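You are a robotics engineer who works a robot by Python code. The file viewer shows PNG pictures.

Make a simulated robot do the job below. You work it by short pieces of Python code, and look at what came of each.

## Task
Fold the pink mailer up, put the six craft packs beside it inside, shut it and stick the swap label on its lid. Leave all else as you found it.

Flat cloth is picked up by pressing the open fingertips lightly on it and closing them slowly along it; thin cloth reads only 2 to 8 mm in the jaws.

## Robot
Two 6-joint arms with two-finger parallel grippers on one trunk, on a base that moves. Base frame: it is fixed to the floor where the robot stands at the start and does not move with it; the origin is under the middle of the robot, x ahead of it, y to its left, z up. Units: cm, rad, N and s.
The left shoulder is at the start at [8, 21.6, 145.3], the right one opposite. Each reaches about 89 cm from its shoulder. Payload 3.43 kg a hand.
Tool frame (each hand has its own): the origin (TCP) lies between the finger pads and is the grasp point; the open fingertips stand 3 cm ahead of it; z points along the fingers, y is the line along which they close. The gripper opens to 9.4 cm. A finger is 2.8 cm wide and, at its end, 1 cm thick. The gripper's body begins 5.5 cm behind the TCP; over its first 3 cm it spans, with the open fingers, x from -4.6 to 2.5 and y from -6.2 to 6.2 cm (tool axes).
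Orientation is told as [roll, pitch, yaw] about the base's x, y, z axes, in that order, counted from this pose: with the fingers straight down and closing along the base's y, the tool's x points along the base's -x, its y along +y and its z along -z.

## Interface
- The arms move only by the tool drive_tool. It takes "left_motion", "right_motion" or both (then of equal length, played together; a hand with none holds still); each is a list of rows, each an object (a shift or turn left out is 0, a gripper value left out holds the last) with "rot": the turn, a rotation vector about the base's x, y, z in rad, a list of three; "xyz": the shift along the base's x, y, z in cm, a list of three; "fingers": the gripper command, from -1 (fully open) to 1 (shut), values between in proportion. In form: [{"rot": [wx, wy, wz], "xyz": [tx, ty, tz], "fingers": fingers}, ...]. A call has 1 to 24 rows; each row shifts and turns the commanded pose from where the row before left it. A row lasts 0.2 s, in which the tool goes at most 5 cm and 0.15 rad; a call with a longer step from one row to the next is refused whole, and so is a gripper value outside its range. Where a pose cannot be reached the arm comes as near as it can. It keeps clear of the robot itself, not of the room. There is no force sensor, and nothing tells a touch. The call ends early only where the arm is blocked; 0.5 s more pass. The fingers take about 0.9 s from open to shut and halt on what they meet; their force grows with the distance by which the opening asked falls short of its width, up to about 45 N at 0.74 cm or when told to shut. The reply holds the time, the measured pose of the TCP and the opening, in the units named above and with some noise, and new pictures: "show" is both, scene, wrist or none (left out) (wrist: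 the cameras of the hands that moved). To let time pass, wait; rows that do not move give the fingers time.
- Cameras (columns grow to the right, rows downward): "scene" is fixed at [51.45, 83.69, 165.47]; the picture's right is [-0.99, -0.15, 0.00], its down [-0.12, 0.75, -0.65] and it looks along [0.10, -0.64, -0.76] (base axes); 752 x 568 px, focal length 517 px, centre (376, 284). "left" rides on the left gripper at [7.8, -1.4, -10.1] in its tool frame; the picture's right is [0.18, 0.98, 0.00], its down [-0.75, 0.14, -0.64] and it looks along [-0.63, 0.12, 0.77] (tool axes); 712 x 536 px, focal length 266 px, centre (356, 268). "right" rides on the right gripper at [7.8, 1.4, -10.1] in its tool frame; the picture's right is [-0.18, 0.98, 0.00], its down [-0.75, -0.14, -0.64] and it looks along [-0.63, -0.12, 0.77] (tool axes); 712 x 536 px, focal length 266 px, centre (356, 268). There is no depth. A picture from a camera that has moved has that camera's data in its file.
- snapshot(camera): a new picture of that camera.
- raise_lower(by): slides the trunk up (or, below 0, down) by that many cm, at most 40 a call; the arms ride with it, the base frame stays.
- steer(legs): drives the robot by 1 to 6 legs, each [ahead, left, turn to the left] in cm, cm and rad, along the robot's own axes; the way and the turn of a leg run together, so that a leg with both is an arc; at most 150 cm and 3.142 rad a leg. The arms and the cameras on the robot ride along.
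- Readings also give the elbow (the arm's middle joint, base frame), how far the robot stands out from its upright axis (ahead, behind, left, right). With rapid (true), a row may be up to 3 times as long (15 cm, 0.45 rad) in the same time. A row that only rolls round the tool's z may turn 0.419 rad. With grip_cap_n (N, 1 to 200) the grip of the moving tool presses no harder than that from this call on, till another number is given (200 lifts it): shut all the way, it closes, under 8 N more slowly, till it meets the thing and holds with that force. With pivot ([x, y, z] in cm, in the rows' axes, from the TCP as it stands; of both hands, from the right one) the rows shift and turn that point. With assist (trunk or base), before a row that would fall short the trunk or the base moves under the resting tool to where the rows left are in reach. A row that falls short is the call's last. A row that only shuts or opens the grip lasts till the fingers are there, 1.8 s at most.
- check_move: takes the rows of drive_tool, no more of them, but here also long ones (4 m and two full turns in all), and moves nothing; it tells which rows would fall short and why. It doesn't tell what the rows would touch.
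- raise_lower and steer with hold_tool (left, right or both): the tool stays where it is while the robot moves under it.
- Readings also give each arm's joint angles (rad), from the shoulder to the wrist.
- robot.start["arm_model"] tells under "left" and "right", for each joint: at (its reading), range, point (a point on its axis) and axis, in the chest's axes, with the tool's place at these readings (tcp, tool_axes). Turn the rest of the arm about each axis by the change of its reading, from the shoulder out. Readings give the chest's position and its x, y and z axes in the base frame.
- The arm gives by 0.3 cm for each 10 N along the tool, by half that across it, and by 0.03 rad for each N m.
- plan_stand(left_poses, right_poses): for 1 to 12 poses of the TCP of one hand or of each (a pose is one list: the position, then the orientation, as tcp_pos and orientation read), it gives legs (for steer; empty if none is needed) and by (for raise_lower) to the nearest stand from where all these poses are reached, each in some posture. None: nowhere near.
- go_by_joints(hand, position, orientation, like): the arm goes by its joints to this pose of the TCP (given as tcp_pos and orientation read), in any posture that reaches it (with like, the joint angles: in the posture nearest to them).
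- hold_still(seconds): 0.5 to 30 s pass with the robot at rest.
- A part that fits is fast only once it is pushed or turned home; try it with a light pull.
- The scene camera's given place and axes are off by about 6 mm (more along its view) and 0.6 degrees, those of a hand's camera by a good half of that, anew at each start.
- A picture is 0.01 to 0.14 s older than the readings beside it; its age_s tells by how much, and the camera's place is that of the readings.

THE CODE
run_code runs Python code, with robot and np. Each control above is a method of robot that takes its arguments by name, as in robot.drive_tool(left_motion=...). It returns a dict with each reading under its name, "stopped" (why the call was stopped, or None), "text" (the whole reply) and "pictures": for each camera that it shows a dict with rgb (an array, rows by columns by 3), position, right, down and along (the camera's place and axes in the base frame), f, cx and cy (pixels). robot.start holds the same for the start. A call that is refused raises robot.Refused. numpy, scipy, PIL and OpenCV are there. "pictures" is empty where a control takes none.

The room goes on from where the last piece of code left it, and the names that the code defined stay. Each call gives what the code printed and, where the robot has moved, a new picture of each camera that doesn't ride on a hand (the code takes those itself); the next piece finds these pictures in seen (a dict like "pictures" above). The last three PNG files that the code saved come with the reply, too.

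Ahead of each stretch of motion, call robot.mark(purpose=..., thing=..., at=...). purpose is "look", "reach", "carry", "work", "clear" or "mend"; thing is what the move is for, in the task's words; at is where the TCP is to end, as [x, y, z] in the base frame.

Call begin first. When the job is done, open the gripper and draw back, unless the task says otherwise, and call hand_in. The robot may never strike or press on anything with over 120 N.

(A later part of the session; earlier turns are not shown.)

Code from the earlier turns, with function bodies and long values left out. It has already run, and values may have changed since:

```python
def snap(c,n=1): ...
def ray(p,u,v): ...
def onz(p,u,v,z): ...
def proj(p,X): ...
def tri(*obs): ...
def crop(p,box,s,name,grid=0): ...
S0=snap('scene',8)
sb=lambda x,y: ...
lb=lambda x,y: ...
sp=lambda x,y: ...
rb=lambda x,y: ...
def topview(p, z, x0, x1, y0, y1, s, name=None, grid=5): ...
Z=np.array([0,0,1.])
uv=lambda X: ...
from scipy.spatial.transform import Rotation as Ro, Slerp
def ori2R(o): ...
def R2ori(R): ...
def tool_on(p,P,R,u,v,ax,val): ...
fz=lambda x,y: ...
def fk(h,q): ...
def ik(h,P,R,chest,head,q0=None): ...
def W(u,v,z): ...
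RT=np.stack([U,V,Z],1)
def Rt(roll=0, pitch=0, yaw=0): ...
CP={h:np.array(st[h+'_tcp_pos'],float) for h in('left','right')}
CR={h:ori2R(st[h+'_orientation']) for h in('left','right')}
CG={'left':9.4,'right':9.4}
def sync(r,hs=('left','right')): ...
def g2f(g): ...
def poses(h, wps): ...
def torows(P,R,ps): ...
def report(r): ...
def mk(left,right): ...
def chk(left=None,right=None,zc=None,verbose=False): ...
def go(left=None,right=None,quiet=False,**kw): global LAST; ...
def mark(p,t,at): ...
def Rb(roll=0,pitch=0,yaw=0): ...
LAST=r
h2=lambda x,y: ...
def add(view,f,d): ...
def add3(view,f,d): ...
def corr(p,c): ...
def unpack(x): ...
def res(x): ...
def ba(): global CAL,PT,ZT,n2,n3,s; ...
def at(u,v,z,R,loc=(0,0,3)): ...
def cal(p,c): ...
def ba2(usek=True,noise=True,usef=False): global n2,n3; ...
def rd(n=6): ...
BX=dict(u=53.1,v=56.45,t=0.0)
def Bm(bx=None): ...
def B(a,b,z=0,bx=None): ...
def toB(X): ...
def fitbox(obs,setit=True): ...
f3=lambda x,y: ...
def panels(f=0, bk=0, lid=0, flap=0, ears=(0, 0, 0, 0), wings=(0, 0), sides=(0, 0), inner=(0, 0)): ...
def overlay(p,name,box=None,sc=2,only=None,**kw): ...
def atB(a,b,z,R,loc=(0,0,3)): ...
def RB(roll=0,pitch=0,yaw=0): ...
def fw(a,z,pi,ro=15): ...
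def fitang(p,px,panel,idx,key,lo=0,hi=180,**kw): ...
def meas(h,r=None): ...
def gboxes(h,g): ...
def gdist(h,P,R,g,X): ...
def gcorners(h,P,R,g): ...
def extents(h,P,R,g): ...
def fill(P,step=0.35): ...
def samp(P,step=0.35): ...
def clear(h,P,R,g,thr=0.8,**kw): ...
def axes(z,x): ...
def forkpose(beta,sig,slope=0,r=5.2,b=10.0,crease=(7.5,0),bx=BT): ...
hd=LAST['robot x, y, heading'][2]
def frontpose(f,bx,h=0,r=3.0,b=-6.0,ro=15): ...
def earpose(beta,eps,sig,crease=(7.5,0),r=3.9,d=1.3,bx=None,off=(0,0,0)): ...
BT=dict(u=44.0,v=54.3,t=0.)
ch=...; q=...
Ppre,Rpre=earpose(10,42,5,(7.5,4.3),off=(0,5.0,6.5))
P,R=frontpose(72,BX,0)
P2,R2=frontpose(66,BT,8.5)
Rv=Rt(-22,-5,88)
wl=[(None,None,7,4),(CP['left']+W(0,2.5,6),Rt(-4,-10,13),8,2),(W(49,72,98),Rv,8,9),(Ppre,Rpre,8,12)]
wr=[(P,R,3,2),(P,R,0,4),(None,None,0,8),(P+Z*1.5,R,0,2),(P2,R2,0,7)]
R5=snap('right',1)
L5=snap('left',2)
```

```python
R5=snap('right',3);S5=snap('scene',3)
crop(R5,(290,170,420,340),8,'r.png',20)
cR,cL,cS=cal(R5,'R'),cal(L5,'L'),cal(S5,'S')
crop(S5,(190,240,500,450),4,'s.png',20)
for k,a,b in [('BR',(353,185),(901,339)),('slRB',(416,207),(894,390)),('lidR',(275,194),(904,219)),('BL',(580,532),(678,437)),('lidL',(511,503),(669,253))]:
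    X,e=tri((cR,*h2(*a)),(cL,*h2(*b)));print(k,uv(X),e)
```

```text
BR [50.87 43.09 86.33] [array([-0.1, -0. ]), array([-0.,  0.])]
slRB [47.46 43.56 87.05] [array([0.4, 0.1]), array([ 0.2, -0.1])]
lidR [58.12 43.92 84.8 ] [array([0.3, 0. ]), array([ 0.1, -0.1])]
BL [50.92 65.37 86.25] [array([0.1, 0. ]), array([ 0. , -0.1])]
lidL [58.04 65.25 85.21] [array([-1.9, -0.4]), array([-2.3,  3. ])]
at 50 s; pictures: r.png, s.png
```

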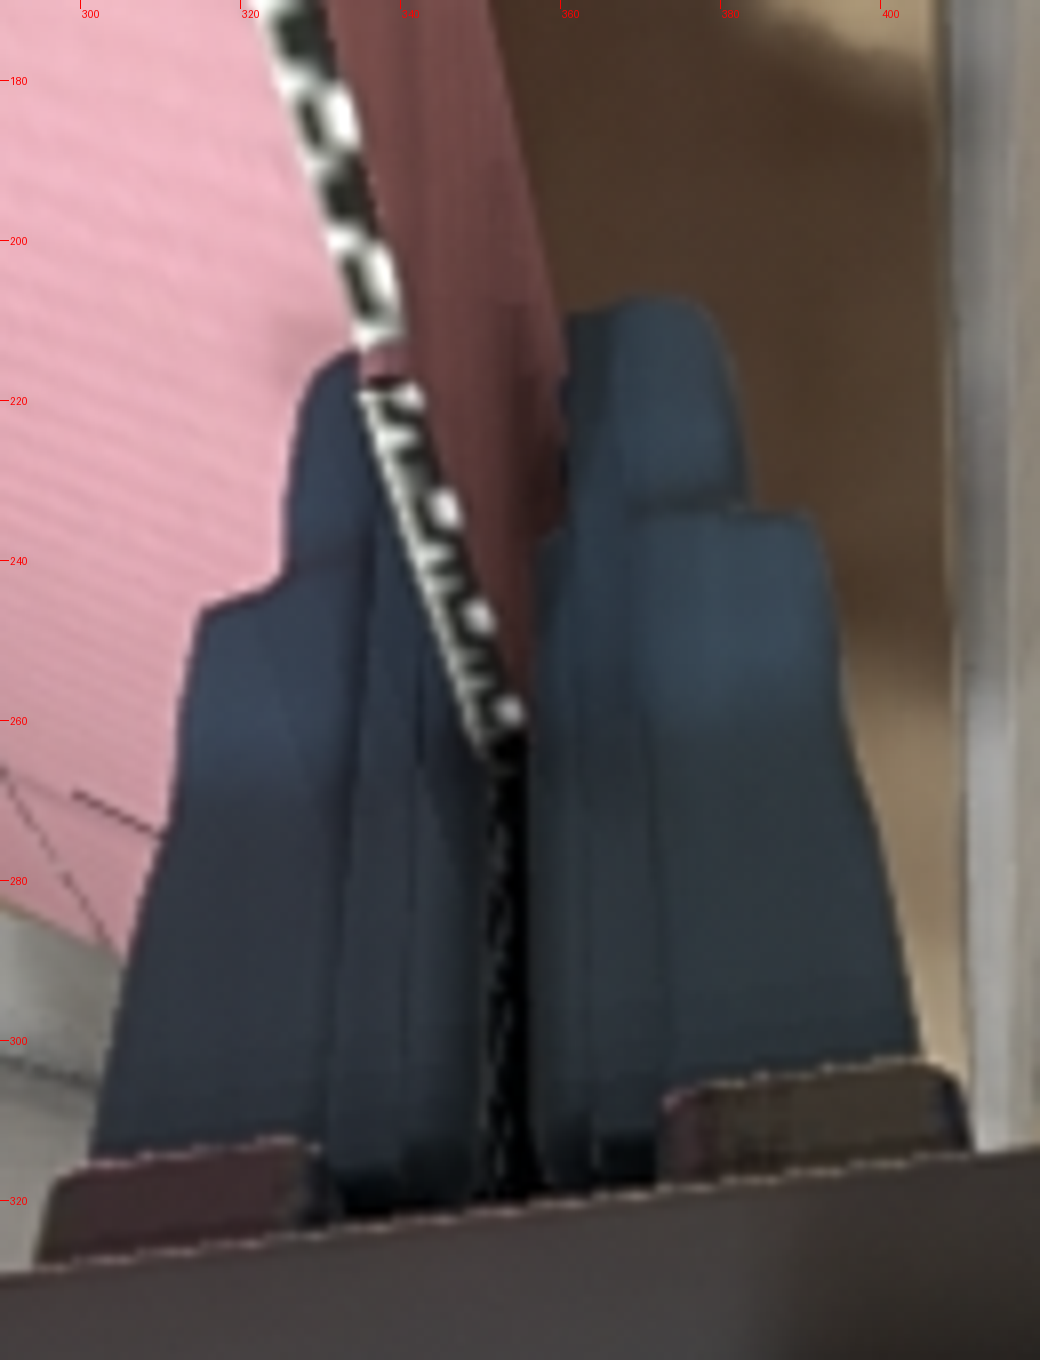

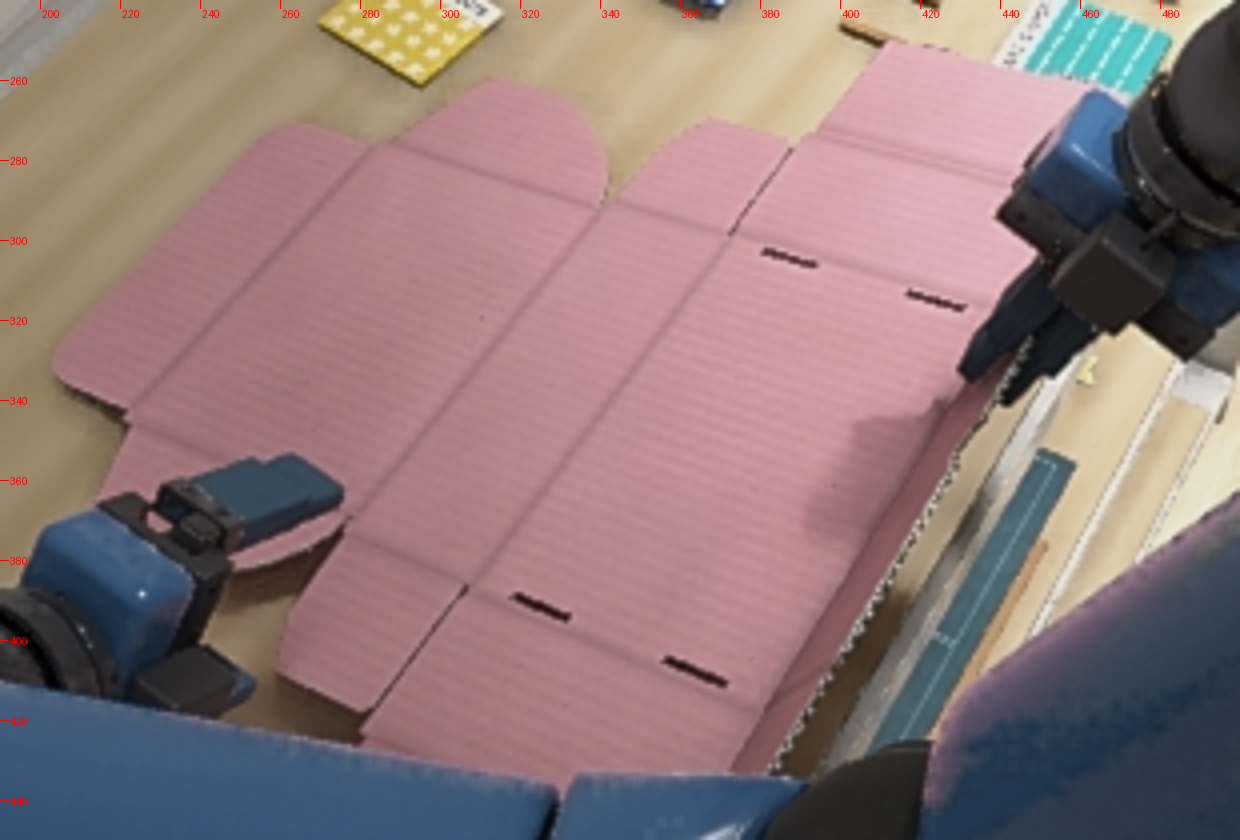

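```python
cr=(6.89,3.89)
Pe,Re=earpose(8,40,5,cr);Pe1,_=earpose(8,40,5,cr,off=(0,5.2,1.4));Pe2,_=earpose(8,40,5,cr,off=(0,2.5,0.1))
wl=[(Pe1,Re,8,3),(Pe2,Re,8,2),(Pe,Re,8,2),(None,None,0.05,5)]
chk(wl);print(extents('left',Pe1,Re,8),extents('left',Pe,Re,8))
mark('reach','pink mailer back wall',Pe)
r=go(wl)
R5=snap('right',1);L5=snap('left',2)
crop(R5,(0,0,712,400),2,'r.png',40);crop(L5,(0,0,712,400),2,'l.png',40)
```

```text
left 12 rows; max err 0.0 at 4 qmin [ 0.25  0.3   0.    1.02  0.81 -1.79  2.66] qmax [ 0.36  0.34  0.    1.23  0.83 -1.62  2.76] maxstep 0.1
every row is in reach
low 2.9 f-13, vmax 95.2 wrist8 low 1.5 f-13, vmax 90.0 wrist8
left uvz [54.47 68.54 88.17] err [-0.16 -0.15 -0.04] rot err [-0.39  1.01  1.57] gap 0.85 q [ 0.25  0.3   0.    1.06  0.84 -1.61  2.74]
right uvz [34.16 47.53 95.  ] err [0.14 0.   0.07] rot err [ 0.29  0.19 -0.87] gap 0.69 q [-0.69 -0.46  0.    2.21 -0.05 -1.26 -0.93]
t 53.8 chest [  3.32  51.76 145.26] stopped None
at 54 s; pictures: scene, r.png, l.png
```

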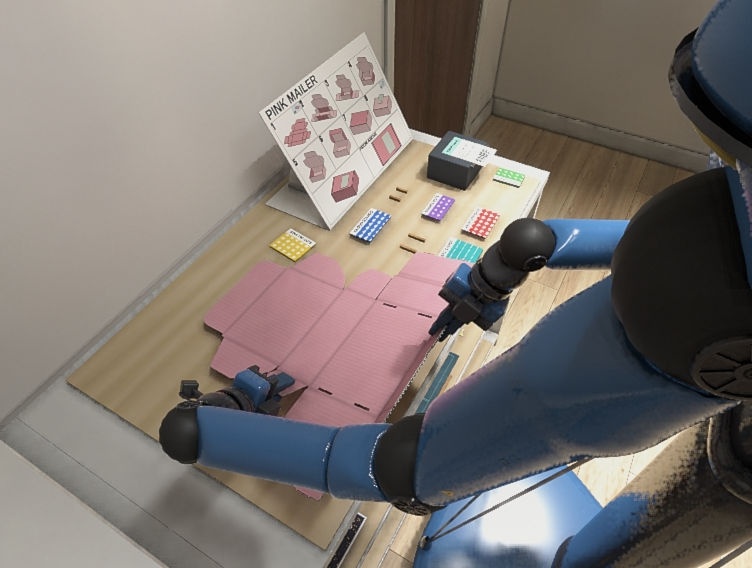

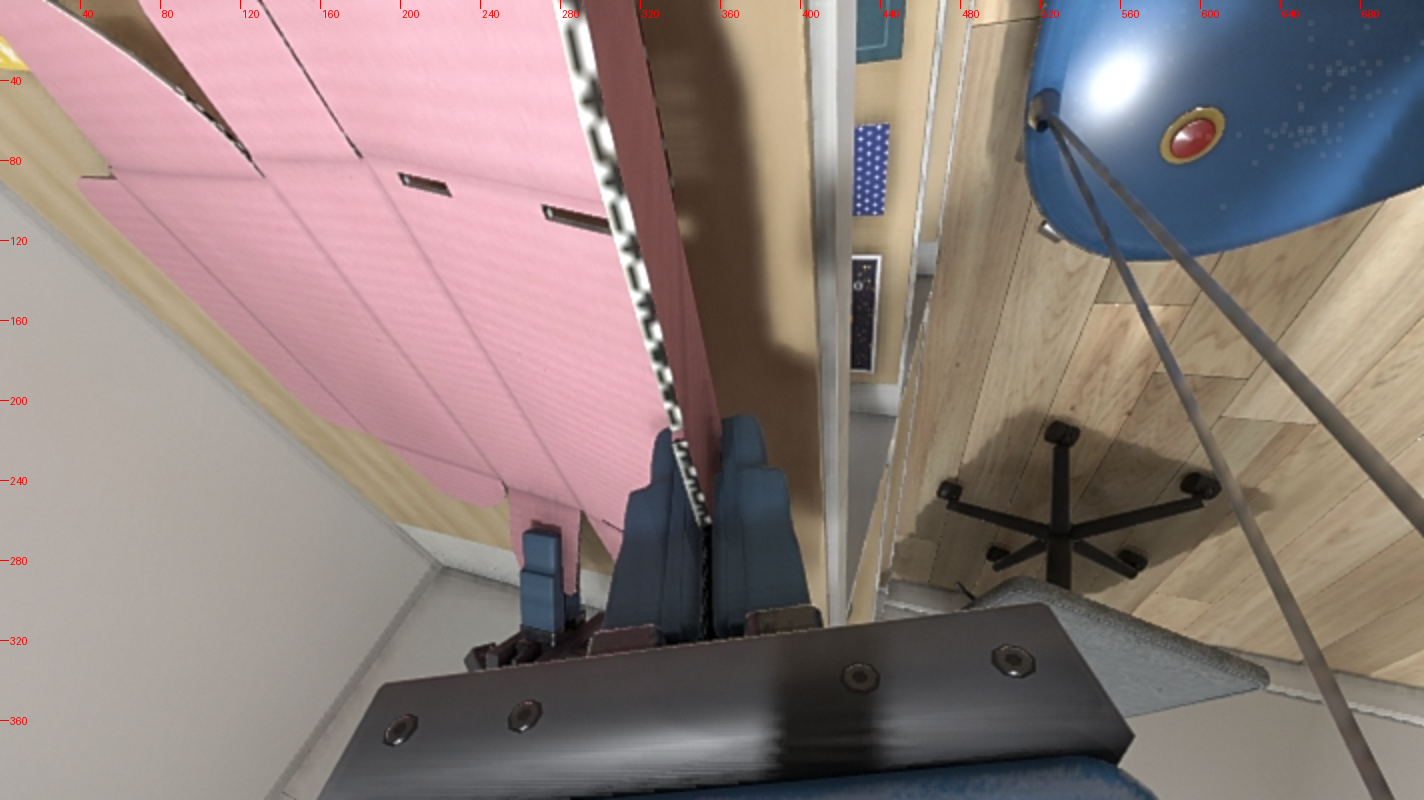

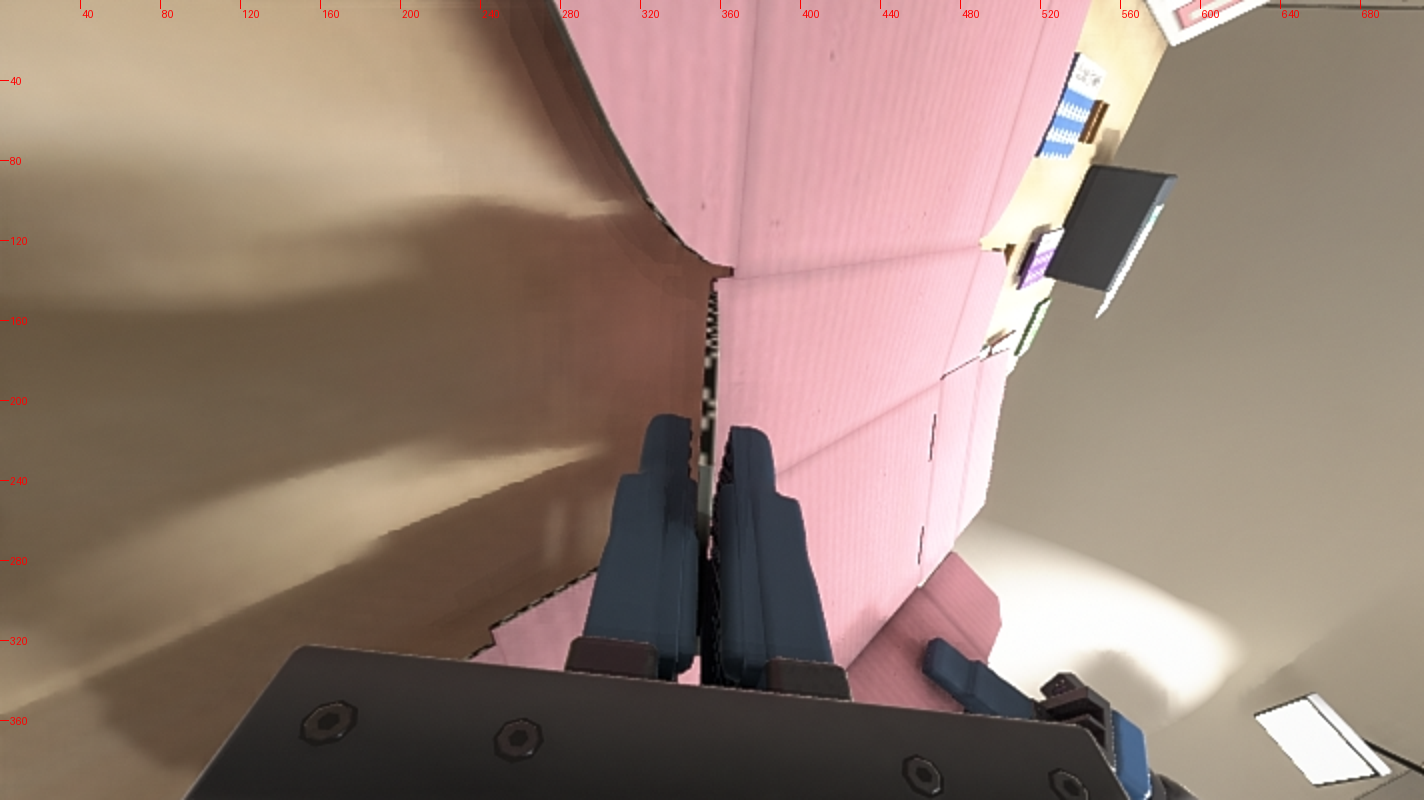

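```python
cR,cL=cal(R5,'R'),cal(L5,'L')
Q={}
for k,a,b in [('BR',(361,157),(941,378)),('slRB',(425,184),(932,437)),('lidR',(264,177),(981,243)),('lidL',(505,485),(733,272))]:
    X,e=tri((cR,*h2(*a)),(cL,*h2(*b)));Q[k]=X;print(k,uv(X),e)
PL_,RL_=meas('left');PR_,RR_=meas('right')
for k in Q: print(k,'in L',RL_.T@(Q[k]-PL_),'in R',RR_.T@(Q[k]-PR_))
# nominal places of BL and lid corner in the left tool frame
o,Rb_=Bm(BT);be=np.radians(8)
for r_ in (0,7.33): print(r_,Re.T@(o+Rb_@np.array([cr[0]+r_*np.cos(be),11.05,cr[1]+r_*np.sin(be)])-Pe))
print('ear crease top seen',tool_on(cL,PL_,RL_,*h2(719,279),1,0.09))
print('front wall top corner',tool_on(cR,PR_,RR_,*h2(672,439),1,-0.09),'nominal',R2.T@(o+Rb_@np.array([-7.5-7.18*np.cos(np.radians(66)),-11.05,8.5+7.18*np.sin(np.radians(66))])-P2))
```

```text
BR [50.74 42.45 85.44] [array([1.1, 0.1]), array([ 0.6, -0.3])]
slRB [47.32 43.07 86.39] [array([0.7, 0.1]), array([ 0.3, -0.2])]
lidR [57.99 43.03 84.91] [array([-0.1,  0. ]), array([-0.1,  0. ])]
lidL [58.67 63.98 84.58] [array([-1.1, -0.1]), array([-2.2,  2.2])]
BR in L [-2.89 14.89 21.72] in R [  8.7  -11.39  13.66]
slRB in L [-6.26 15.49 20.6 ] in R [ 7.57 -8.64 11.64]
lidR in L [ 4.28 13.57 21.71] in R [  8.92 -17.8   17.14]
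lidL in L [ 4.12 -0.14  5.86] in R [-11.18 -17.95  23.08]
0 [-3.77  0.09  4.63]
7.33 [3.53 0.09 4.  ]
ear crease top seen [ 1.97  0.09 14.21]
front wall top corner [ 3.94 -0.09 -2.47] nominal [ 3.8  -0.09 -2.34]
at 54 s; pictures: none, as the robot has not moved
```

```python
def earpose2(beta,eps,sig,cz,BLl=(-3.2,0.45,4.9),cock=8,fz=0.0,bx=None):
    be,ep=np.radians([beta,eps]);rh=np.array([np.cos(be),0,np.sin(be)]);nh=np.array([-np.sin(be),0,np.cos(be)]);bh=np.array([0,1.,0])
    eh=bh*np.cos(ep)+nh*np.sin(ep);en=nh*np.cos(ep)-bh*np.sin(ep)
    R=axes(-eh,rh)@Ro.from_euler('z',cock,degrees=True).as_matrix()
    K=np.array([-7.5+np.sqrt(15.05**2-(cz-fz)**2),11.05,cz]);P=K-R@np.array(BLl)
    piv=P+R@np.array([0,0,-0.5]);Rs=Ro.from_rotvec(np.cross(eh,rh)*np.radians(sig)).as_matrix()
    P=piv+Rs@(P-piv);R=Rs@R
    o,Rb_=Bm(bx or BT);return o+Rb_@P,Rb_@R
P,R=earpose2(-4,40,0,4.3,fz=8.3);print(uv(P)-uv(CP['left']),np.degrees(RT.T@Ro.from_matrix(R@CR['left'].T).as_rotvec()))
keys=[(3,33,1,4.4,6.5),(12,27,3,4.2,4.5),(22,22,5,3.8,2.5),(32,18,7,3.4,1.0),(42,14,9,3.0,0.2),(52,11,10,2.6,0),(62,8,11,2.3,0),(75,4,12,2,0),(90,0,12,2,0),(105,-6,12,2,0),(120,-12,12,2,0),(135,-17,12,2,0),(152,-22,12,2,0)]
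ch=np.array(LAST['chest position']);q=LAST['left_joint angles']
for be,ep,sg,cz,fz in keys:
    P,R=earpose2(be,ep,sg,cz,fz=fz);q,e=ik('left',P,R,ch,hd,q);print(be,q,round(e,2),extents('left',P,R,0.7))
```

```text
[-0.18  0.41  0.09] [-0.3   2.67 -1.33]
3 [ 0.31  0.34  0.    0.93  0.94 -1.64  2.54] 0.0 low 4.5 f-13, vmax 92.3 wrist8
12 [ 0.34  0.37  0.    0.82  1.03 -1.64  2.32] 0.0 low 4.4 f-13, vmax 93.6 wrist8
22 [ 0.36  0.4   0.    0.7   1.09 -1.64  2.07] 0.0 low 3.6 body6, vmax 94.3 wrist8
32 [ 0.38  0.44  0.    0.57  1.12 -1.65  1.82] 0.0 low 3.0 body6, vmax 94.8 wrist8
42 [ 0.39  0.55  0.    0.32  1.13 -1.63  1.51] 0.0 low 2.6 body6, vmax 95.1 wrist8
52 [ 0.4   0.58  0.    0.22  1.14 -1.62  1.28] 0.38 low 2.3 bbox7, vmax 95.2 wrist8
62 [ 0.4   0.58  0.    0.22  1.14 -1.63  1.09] 0.74 low 1.8 bbox7, vmax 95.2 wrist8
75 [ 0.4   0.57  0.    0.22  1.14 -1.64  0.85] 1.08 low 1.6 bbox7, vmax 95.1 wrist8
90 [ 0.41  0.57  0.    0.22  1.13 -1.66  0.58] 1.11 low 1.6 bbox7, vmax 95.1 wrist8
105 [ 0.4   0.58  0.    0.22  1.09 -1.67  0.3 ] 1.1 low 1.5 bbox7, vmax 95.3 wrist8
120 [ 0.39  0.59  0.    0.22  1.04 -1.67  0.04] 0.47 low 1.9 body6, vmax 95.1 wrist8
135 [ 0.38  0.43  0.    0.57  1.03 -1.72 -0.07] 0.0 low 2.0 body6, vmax 94.7 wrist8
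152 [ 0.39  0.28  0.    0.86  1.02 -1.69 -0.24] 0.0 low 2.3 body6, vmax 94.1 wrist8
at 54 s; pictures: none, as the robot has not moved
```

```python
mark('work','pink mailer back wall',earpose2(62,8,11,2.3)[0])
r=robot.raise_lower(by=-5,hold_tool='both');LAST=r;report(r)
BTr=dict(u=44.3,v=54.3,t=0.)
def rk(fz): return frontpose(72-6*fz/8.3,BTr,fz+0.15)
wl=[];wr=[]
for be,ep,sg,cz,fz in keys[:7]:
    wl.append(earpose2(be,ep,sg,cz,fz=fz)+(0.05,2));wr.append(rk(fz)+(0,2))
chk(wl,wr)
r=go(wl,wr)
R5=snap('right',1);L5=snap('left',2)
crop(R5,(0,0,712,400),2,'r.png',40);crop(L5,(0,0,712,400),2,'l.png',40)
```

```text
left uvz [54.5  68.5  88.21] err [-0.14 -0.19 -0.  ] rot err [-0.21  1.17  1.7 ] gap 0.85 q [ 0.25  0.26  0.    1.27  0.85 -1.72  2.88]
right uvz [34.13 47.56 95.05] err [0.11 0.04 0.12] rot err [ 0.25  0.02 -1.08] gap 0.69 q [-0.69 -0.44  0.    2.35 -0.05 -1.43 -0.93]
t 55.3 chest [  3.32  51.65 140.42] stopped None
left 14 rows; max err 0.0 at 9 qmin [ 0.28  0.27  0.    0.77  0.9  -1.79  1.41] qmax [ 0.4   0.36  0.    1.22  1.2  -1.74  2.77] maxstep 0.11
right 14 rows; max err 0.0 at 11 qmin [-0.68 -0.44  0.    2.09 -0.04 -1.4  -1.01] qmax [-0.61 -0.4   0.    2.32  0.04 -1.28 -0.95] maxstep 0.03
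every row is in reach
left uvz [52.31 70.1  86.36] err [ 0.07 -0.11 -0.11] rot err [-0.95  0.7   1.  ] gap 0.62 q [ 0.4   0.37  0.    0.76  1.22 -1.78  1.42]
right uvz [34.98 47.5  87.  ] err [ 0.09 -0.02  0.19] rot err [ 1.58 -0.18 -0.76] gap 0.7 q [-0.59 -0.41  0.    2.1   0.07 -1.27 -1.02]
t 58.5 chest [  3.36  51.63 140.42] stopped None
at 58 s; pictures: scene, r.png, l.png
```

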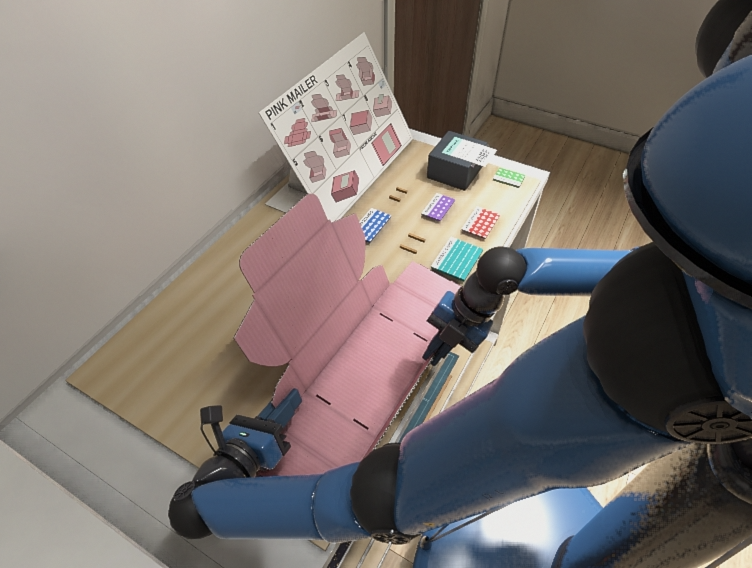

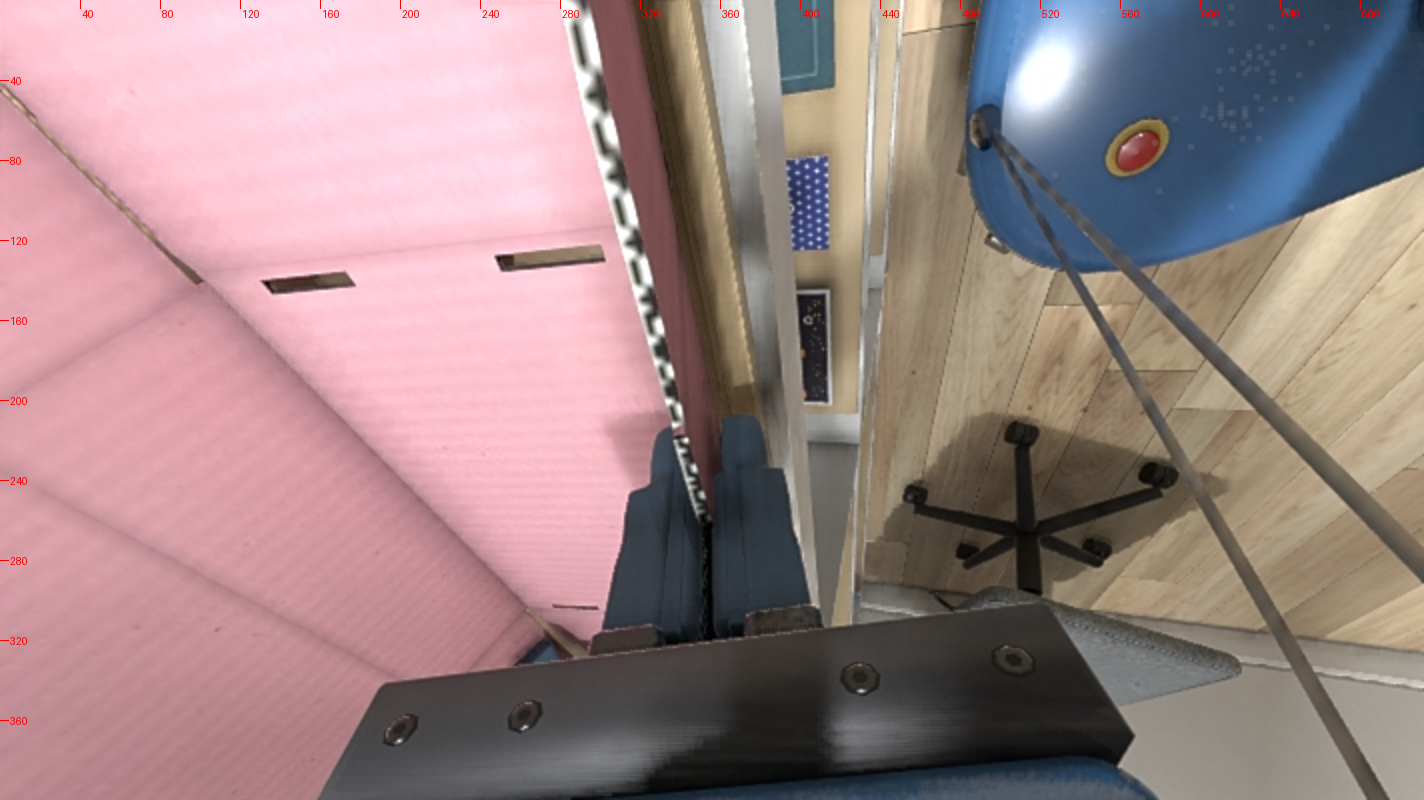

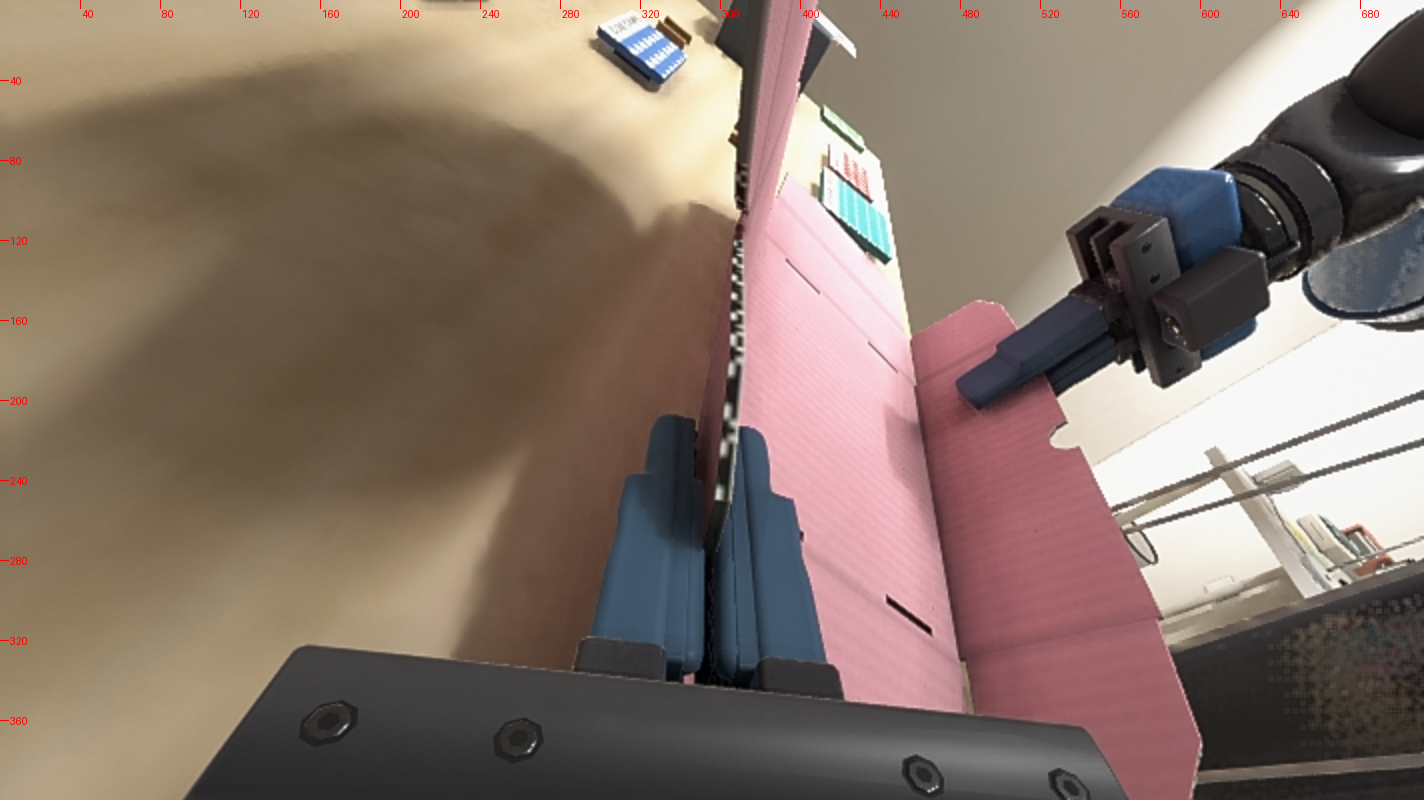

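```python
cR,cL=cal(R5,'R'),cal(L5,'L');S5=snap('scene',2);cS=cal(S5,'S')
for k,a,b in [('slRB',(308,283),(802,276)),('slRF',(550,258),(882,357)),('slLF',(575,607),(909,614))]:
    X,e=tri((cR,*h2(*a)),(cL,*h2(*b)));Q[k]=X;print(k,uv(X),e)
crop(S5,(200,180,480,480),4,'s.png',20)
```

```text
slRB [47.95 43.4  82.68] [array([-0.8,  0.1]), array([0. , 0.4])]
slRF [40.22 43.6  81.64] [array([-0.4, -0.1]), array([0.1, 0.1])]
slLF [46.16 66.02 84.01] [array([18. , 14.5]), array([-34.3, -27.7])]
at 58 s; pictures: s.png
```

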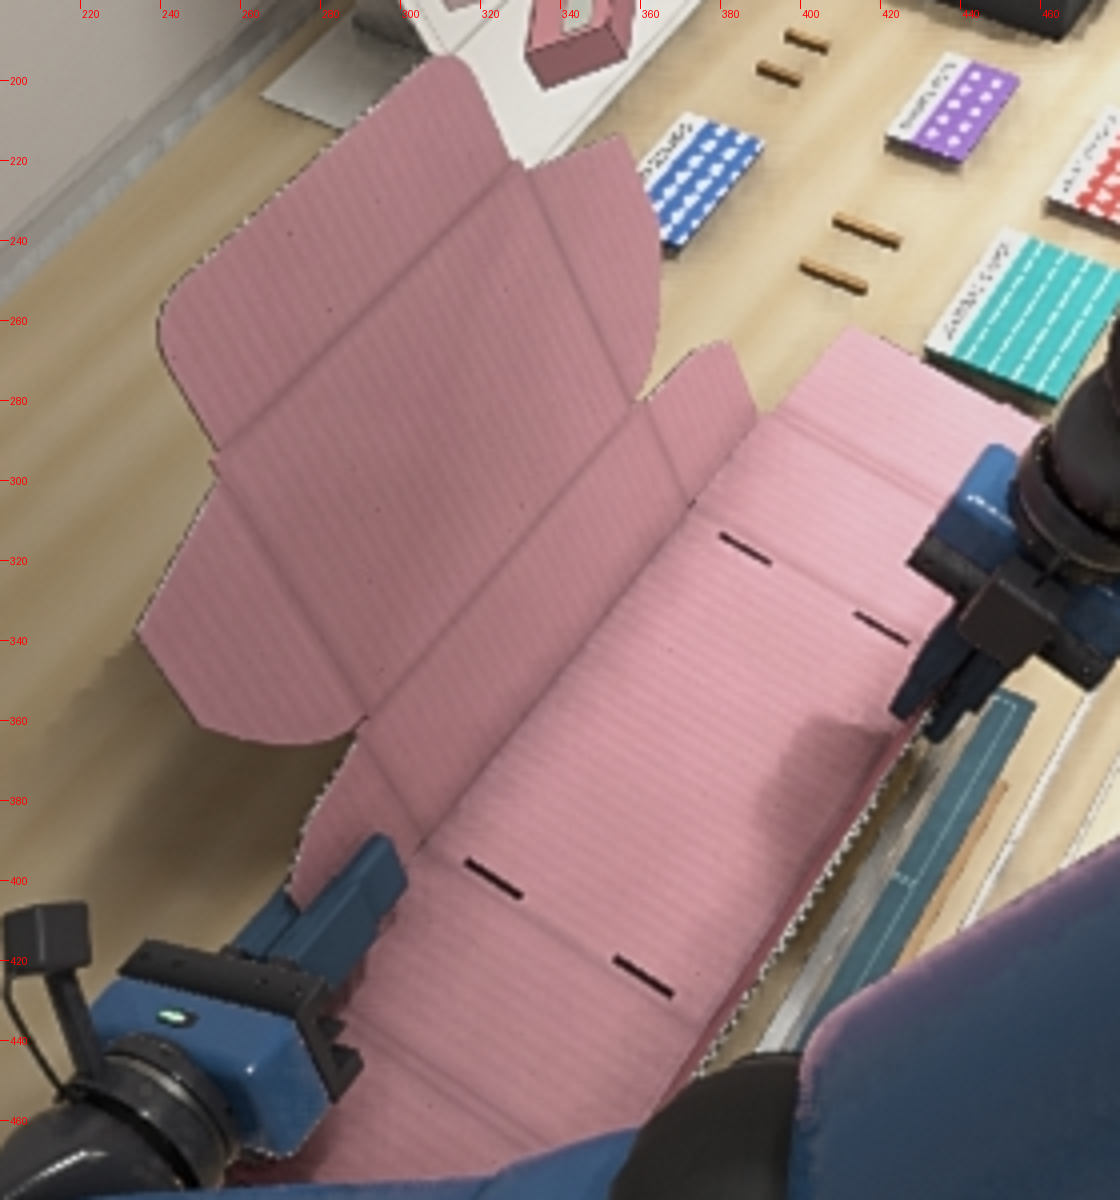

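```python
ep2=lambda be,ep,sg,cz: earpose2(be,ep,sg,cz,BLl=(-3.3,0.1,4.9),cock=0)
P,R=ep2(70,8,11,2.2);print(uv(P)-uv(CP['left']),np.degrees(RT.T@Ro.from_matrix(R@CR['left'].T).as_rotvec()))
keys2=[(78,5,12,2),(86,2,12,2),(94,-1,12,2),(102,-4,12,2),(110,-7,12,2),(118,-10,12,2),(126,-13,12,1.9),(134,-16,13,1.8),(142,-19,13,1.7),(149,-21,14,1.6),(155,-23,14,1.5)]
for k in keys2[::2]: print(k,extents('left',*ep2(*k),0.7))
wl=[(None,None,0.05,6)]+[ep2(*k)+(0.05,1) for k in keys2]+[(None,None,None,4)]
Rr_=Rt(25,-15,90)
wr=[(None,None,4,1),(CP['right']-CR['right'][:,2]*5.5,None,4,2),(W(34,27,94),Rr_,4,6)]
chk(wl,wr)
mark('work','pink mailer back wall',wl[-2][0])
r=go(wl,wr)
Ra=snap('right',1);La=snap('left',1)
crop(Ra,(0,0,712,400),2,'r.png',40);crop(La,(0,0,712,400),2,'l.png',40)
```

```text
[-0.31  0.01  0.02] [-0.38 -0.22  1.84]
(78, 5, 12, 2) low 1.6 bbox7, vmax 95.2 wrist8
(94, -1, 12, 2) low 1.7 bbox7, vmax 95.1 wrist8
(110, -7, 12, 2) low 1.7 bbox7, vmax 95.2 wrist8
(126, -13, 12, 1.9) low 2.1 body6, vmax 95.0 wrist8
(142, -19, 13, 1.7) low 2.0 body6, vmax 94.5 wrist8
(155, -23, 14, 1.5) low 2.0 f+10, vmax 94.0 wrist8
left 29 rows; max err 0.0 at 24 qmin [ 0.39  0.16  0.    0.73  1.04 -1.85  0.03] qmax [ 0.41  0.38  0.    1.19  1.21 -1.75  1.41] maxstep 0.15
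right 29 rows; max err 0.0 at 4 qmin [-0.61 -0.52  0.    2.09  0.04 -1.89 -2.04] qmax [ 0.57 -0.38  0.    2.34  0.53 -1.28 -1.01] maxstep 0.22
left uvz [50.15 69.9  85.87] err [0.71 0.06 0.12] rot err [-6.49 26.06 13.49] gap 0.62 q [ 0.4   0.19  0.    1.11  1.11 -1.74  0.51]
right uvz [33.83 31.68 93.62] err [-0.17  4.68 -0.38] rot err [-2.3  -0.78 -0.64] gap 3.98 q [ 0.34 -0.46  0.    2.32  0.47 -1.72 -1.87]
t 64.1 chest [  3.3   51.65 140.42] stopped None
at 64 s; pictures: scene, r.png, l.png
```

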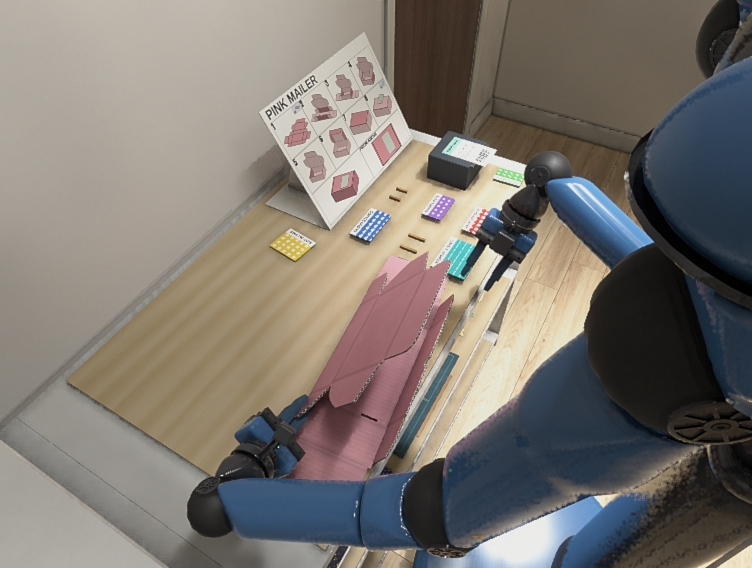

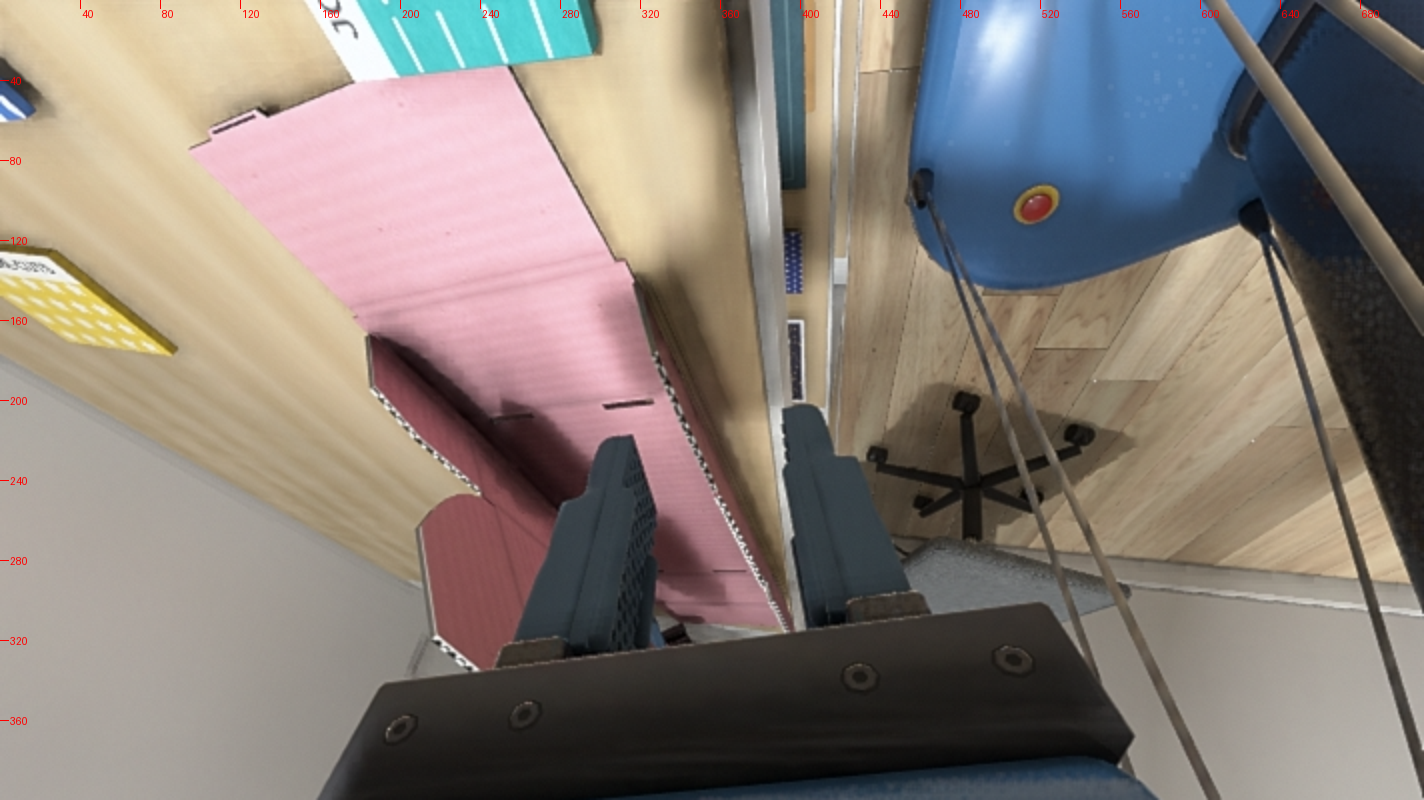

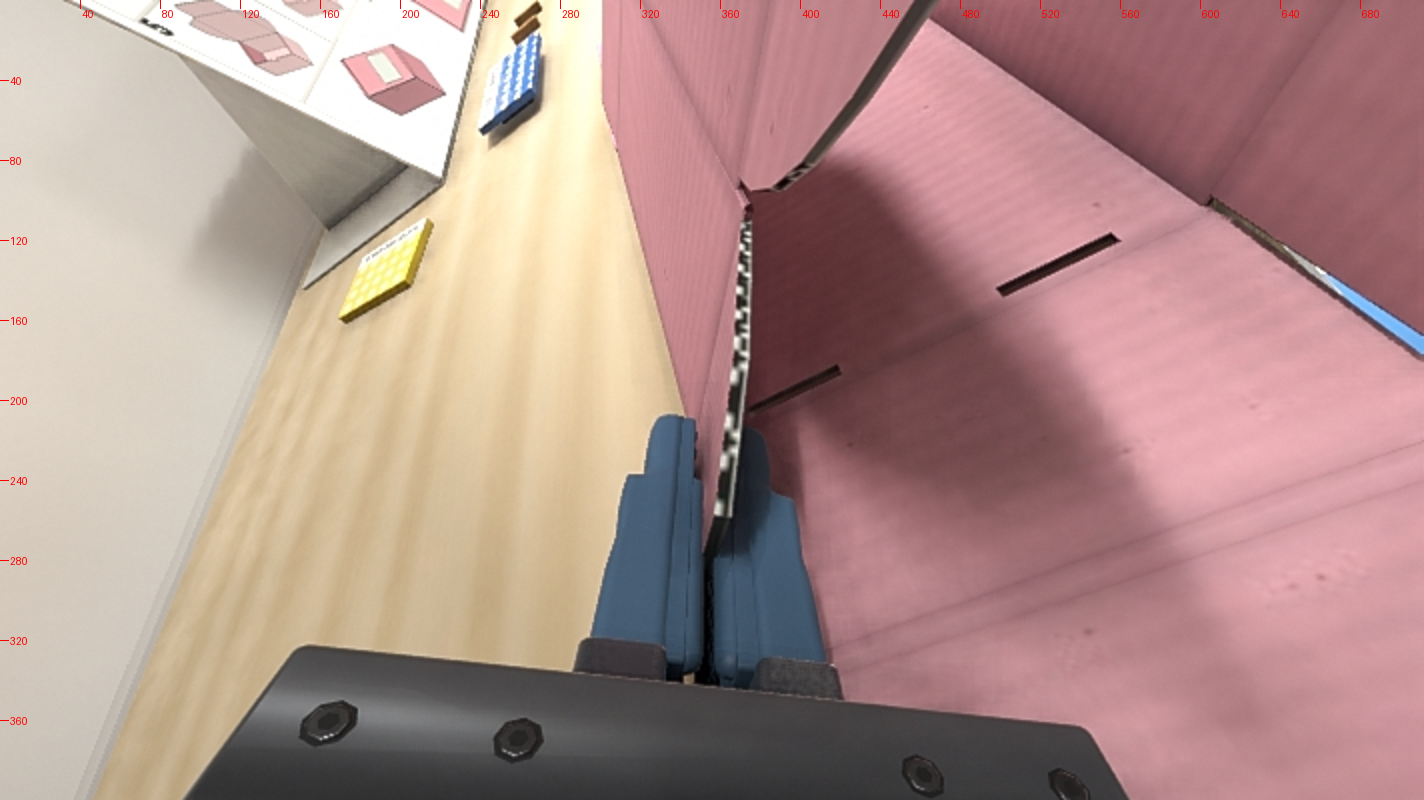

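```python
print(r['text'])
def go(left=None,right=None,quiet=False,**kw):
    global LAST
    ps,n=mk(left,right);k=int(np.ceil(n/24));step=int(np.ceil(n/k))
    for i in range(0,n,step):
        r=robot.drive_tool(**{h+'_motion':torows(CP[h],CR[h],ps[h][i:i+step]) for h in ps},**kw)
        for h in ps: CP[h],CR[h],CG[h]=ps[h][i:i+step][-1]
        LAST=r
        extra=[l for l in r['text'].split('\n') if not any(l.startswith(p) for p in('time','left_','right_','trunk tr','robot x','stands out','chest ','right joints allow','left joints allow'))]
        if extra: print('NOTE',extra)
        bad=[h for h in ps if np.linalg.norm(np.array(r[h+'_tcp_pos'])-CP[h])>1.6 or Ro.from_matrix(ori2R(r[h+'_orientation'])@CR[h].T).magnitude()>0.1]
        if r['stopped'] or bad or any('short' in l for l in extra):
            print('STOPPED',r['text']);report(r);sync(r,list(ps));raise RuntimeError('stopped')
    if not quiet: report(r)
    return r
def chk(left=None,right=None,zc=None,verbose=False):
    ps,n=mk(left,right);ch=np.array(LAST['chest position'],float);hd=LAST['robot x, y, heading'][2]
    if zc: ch[2]=zc
    for h in ps:
        q=LAST[h+'_joint angles'];es=[];qs=[]
        for P,R,g in ps[h]:
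            q,e=ik(h,P,R,ch,hd,q);es.append(e);qs.append(q)
        qs=np.array(qs);print(h,n,'rows; max err',round(max(es),2),'at',int(np.argmax(es)),'qmin',qs.min(0),'qmax',qs.max(0),'maxstep',round(np.abs(np.diff(qs,axis=0)).max(),2) if n>1 else 0)
        if verbose: print(np.c_[qs,es])
    if not zc:
        idx=np.unique(np.round(np.linspace(0,n-1,min(n,24))).astype(int))
        t=robot.check_move(**{h+'_motion':torows(CP[h],CR[h],[ps[h][i] for i in idx]) for h in ps})['text'];print(t[:700])
        return 'every row is in reach' in t
sync(r)
cR,cL=cal(Ra,'R'),cal(La,'L');S5=snap('scene',2);cS=cal(S5,'S')
for k,a,b in [('slLF',(730,571),(1058,265))]:
    X,e=tri((cR,*h2(*a)),(cL,*h2(*b)));Q[k]=X;print(k,uv(X),e)
print('FL',uv(onz(cL,*h2(1210,201),81.1)),'iR_b',uv(onz(cR,*h2(190,148),81.1)),'sR_f',uv(onz(cR,*h2(626,260),81.1)),'slRF',uv(onz(cR,*h2(628,404),81.1)))
for be in range(115,140,4):
    P,R=ep2(be,-13,12,1.9);print(be,uv(P)-uv(CP['left']),np.degrees(RT.T@Ro.from_matrix(R@CR['left'].T).as_rotvec()))
```

```text
time: 64.1
left_tcp_pos: [71.87, 47.28, 85.87]
left_orientation: [-1.007, 0.794, 0.151]
left_finger_gap: 0.62
left_joint angles: [0.4, 0.192, 0.0, 1.107, 1.114, -1.74, 0.508]
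left_elbow: [47.74, 64.92, 105.47]
right_tcp_pos: [42.94, 17.45, 93.62]
right_orientation: [-0.297, -0.379, 1.317]
right_finger_gap: 3.98
right_joint angles: [0.342, -0.463, 0.0, 2.323, 0.468, -1.724, -1.866]
right_elbow: [11.52, 32.68, 106.38]
left joints allow a turn about the tool's z of: [3.491, -2.443]
right joints allow a turn about the tool's z of: [4.712, -1.047]
trunk travel left (down, up): [-73.4, 10.6]
robot x, y, heading: [21.89, 46.97, -0.37]
stands out: [51.6, 38.2, 42.8, 36.5]
chest position: [21.59, 47.04, 140.42]
chest axes: [[0.9324, -0.3615, 0.0001], [0.3615, 0.9324, -0.0001], [-0.0001, 0.0001, 1.0]]
slLF [40.02 63.11 82.01] [array([0., 0.]), array([-0.1,  0. ])]
FL [35.99 62.31 81.1 ] iR_b [57.04 28.34 81.1 ] sR_f [40.4  33.53 81.1 ] slRF [43.2  42.38 81.1 ]
115 [1.02 0.22 0.51] [-5.47 13.59 -7.29]
119 [0.78 0.22 0.49] [-5.21  9.6  -7.47]
123 [0.54 0.22 0.45] [-4.94  5.6  -7.64]
127 [0.31 0.22 0.39] [-4.67  1.61 -7.8 ]
131 [0.09 0.22 0.31] [-4.4  -2.38 -7.96]
135 [-0.13  0.22  0.22] [-4.12 -6.37 -8.12]
139 [-0.35  0.22  0.11] [ -3.84 -10.36  -8.26]
at 64 s; pictures: none, as the robot has not moved
```

```python
wl=[ep2(134,-16,13,1.8)+(0.05,2),ep2(142,-19,13,1.7)+(0.05,2),ep2(149,-21,14,1.6)+(0.05,1),ep2(155,-22,14,1.5)+(0.05,1),(None,None,None,3)]
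assert chk(wl)
mark('work','pink mailer back wall',wl[-2][0])
r=go(wl)
Ra=snap('right',1);La=snap('left',1)
crop(Ra,(0,0,712,400),2,'r.png',40);crop(La,(0,0,712,400),2,'l.png',40)
```

```text
left 9 rows; max err 0.0 at 5 qmin [ 0.39  0.16  0.    0.97  1.05 -1.83  0.02] qmax [ 0.4   0.29  0.    1.18  1.1  -1.75  0.41] maxstep 0.1
every row is in reach
left uvz [49.43 69.96 85.94] err [0.02 0.09 0.26] rot err [-0.55  1.39  0.18] gap 0.68 q [ 0.39  0.17  0.    1.18  1.06 -1.76  0.05]
right uvz [33.84 31.68 93.6 ] err [ 0.01  0.   -0.02] rot err [0. 0. 0.] gap 3.98 q [ 0.34 -0.46  0.    2.32  0.47 -1.72 -1.87]
t 66.0 chest [  3.31  51.66 140.42] stopped None
at 66 s; pictures: scene, r.png, l.png
```

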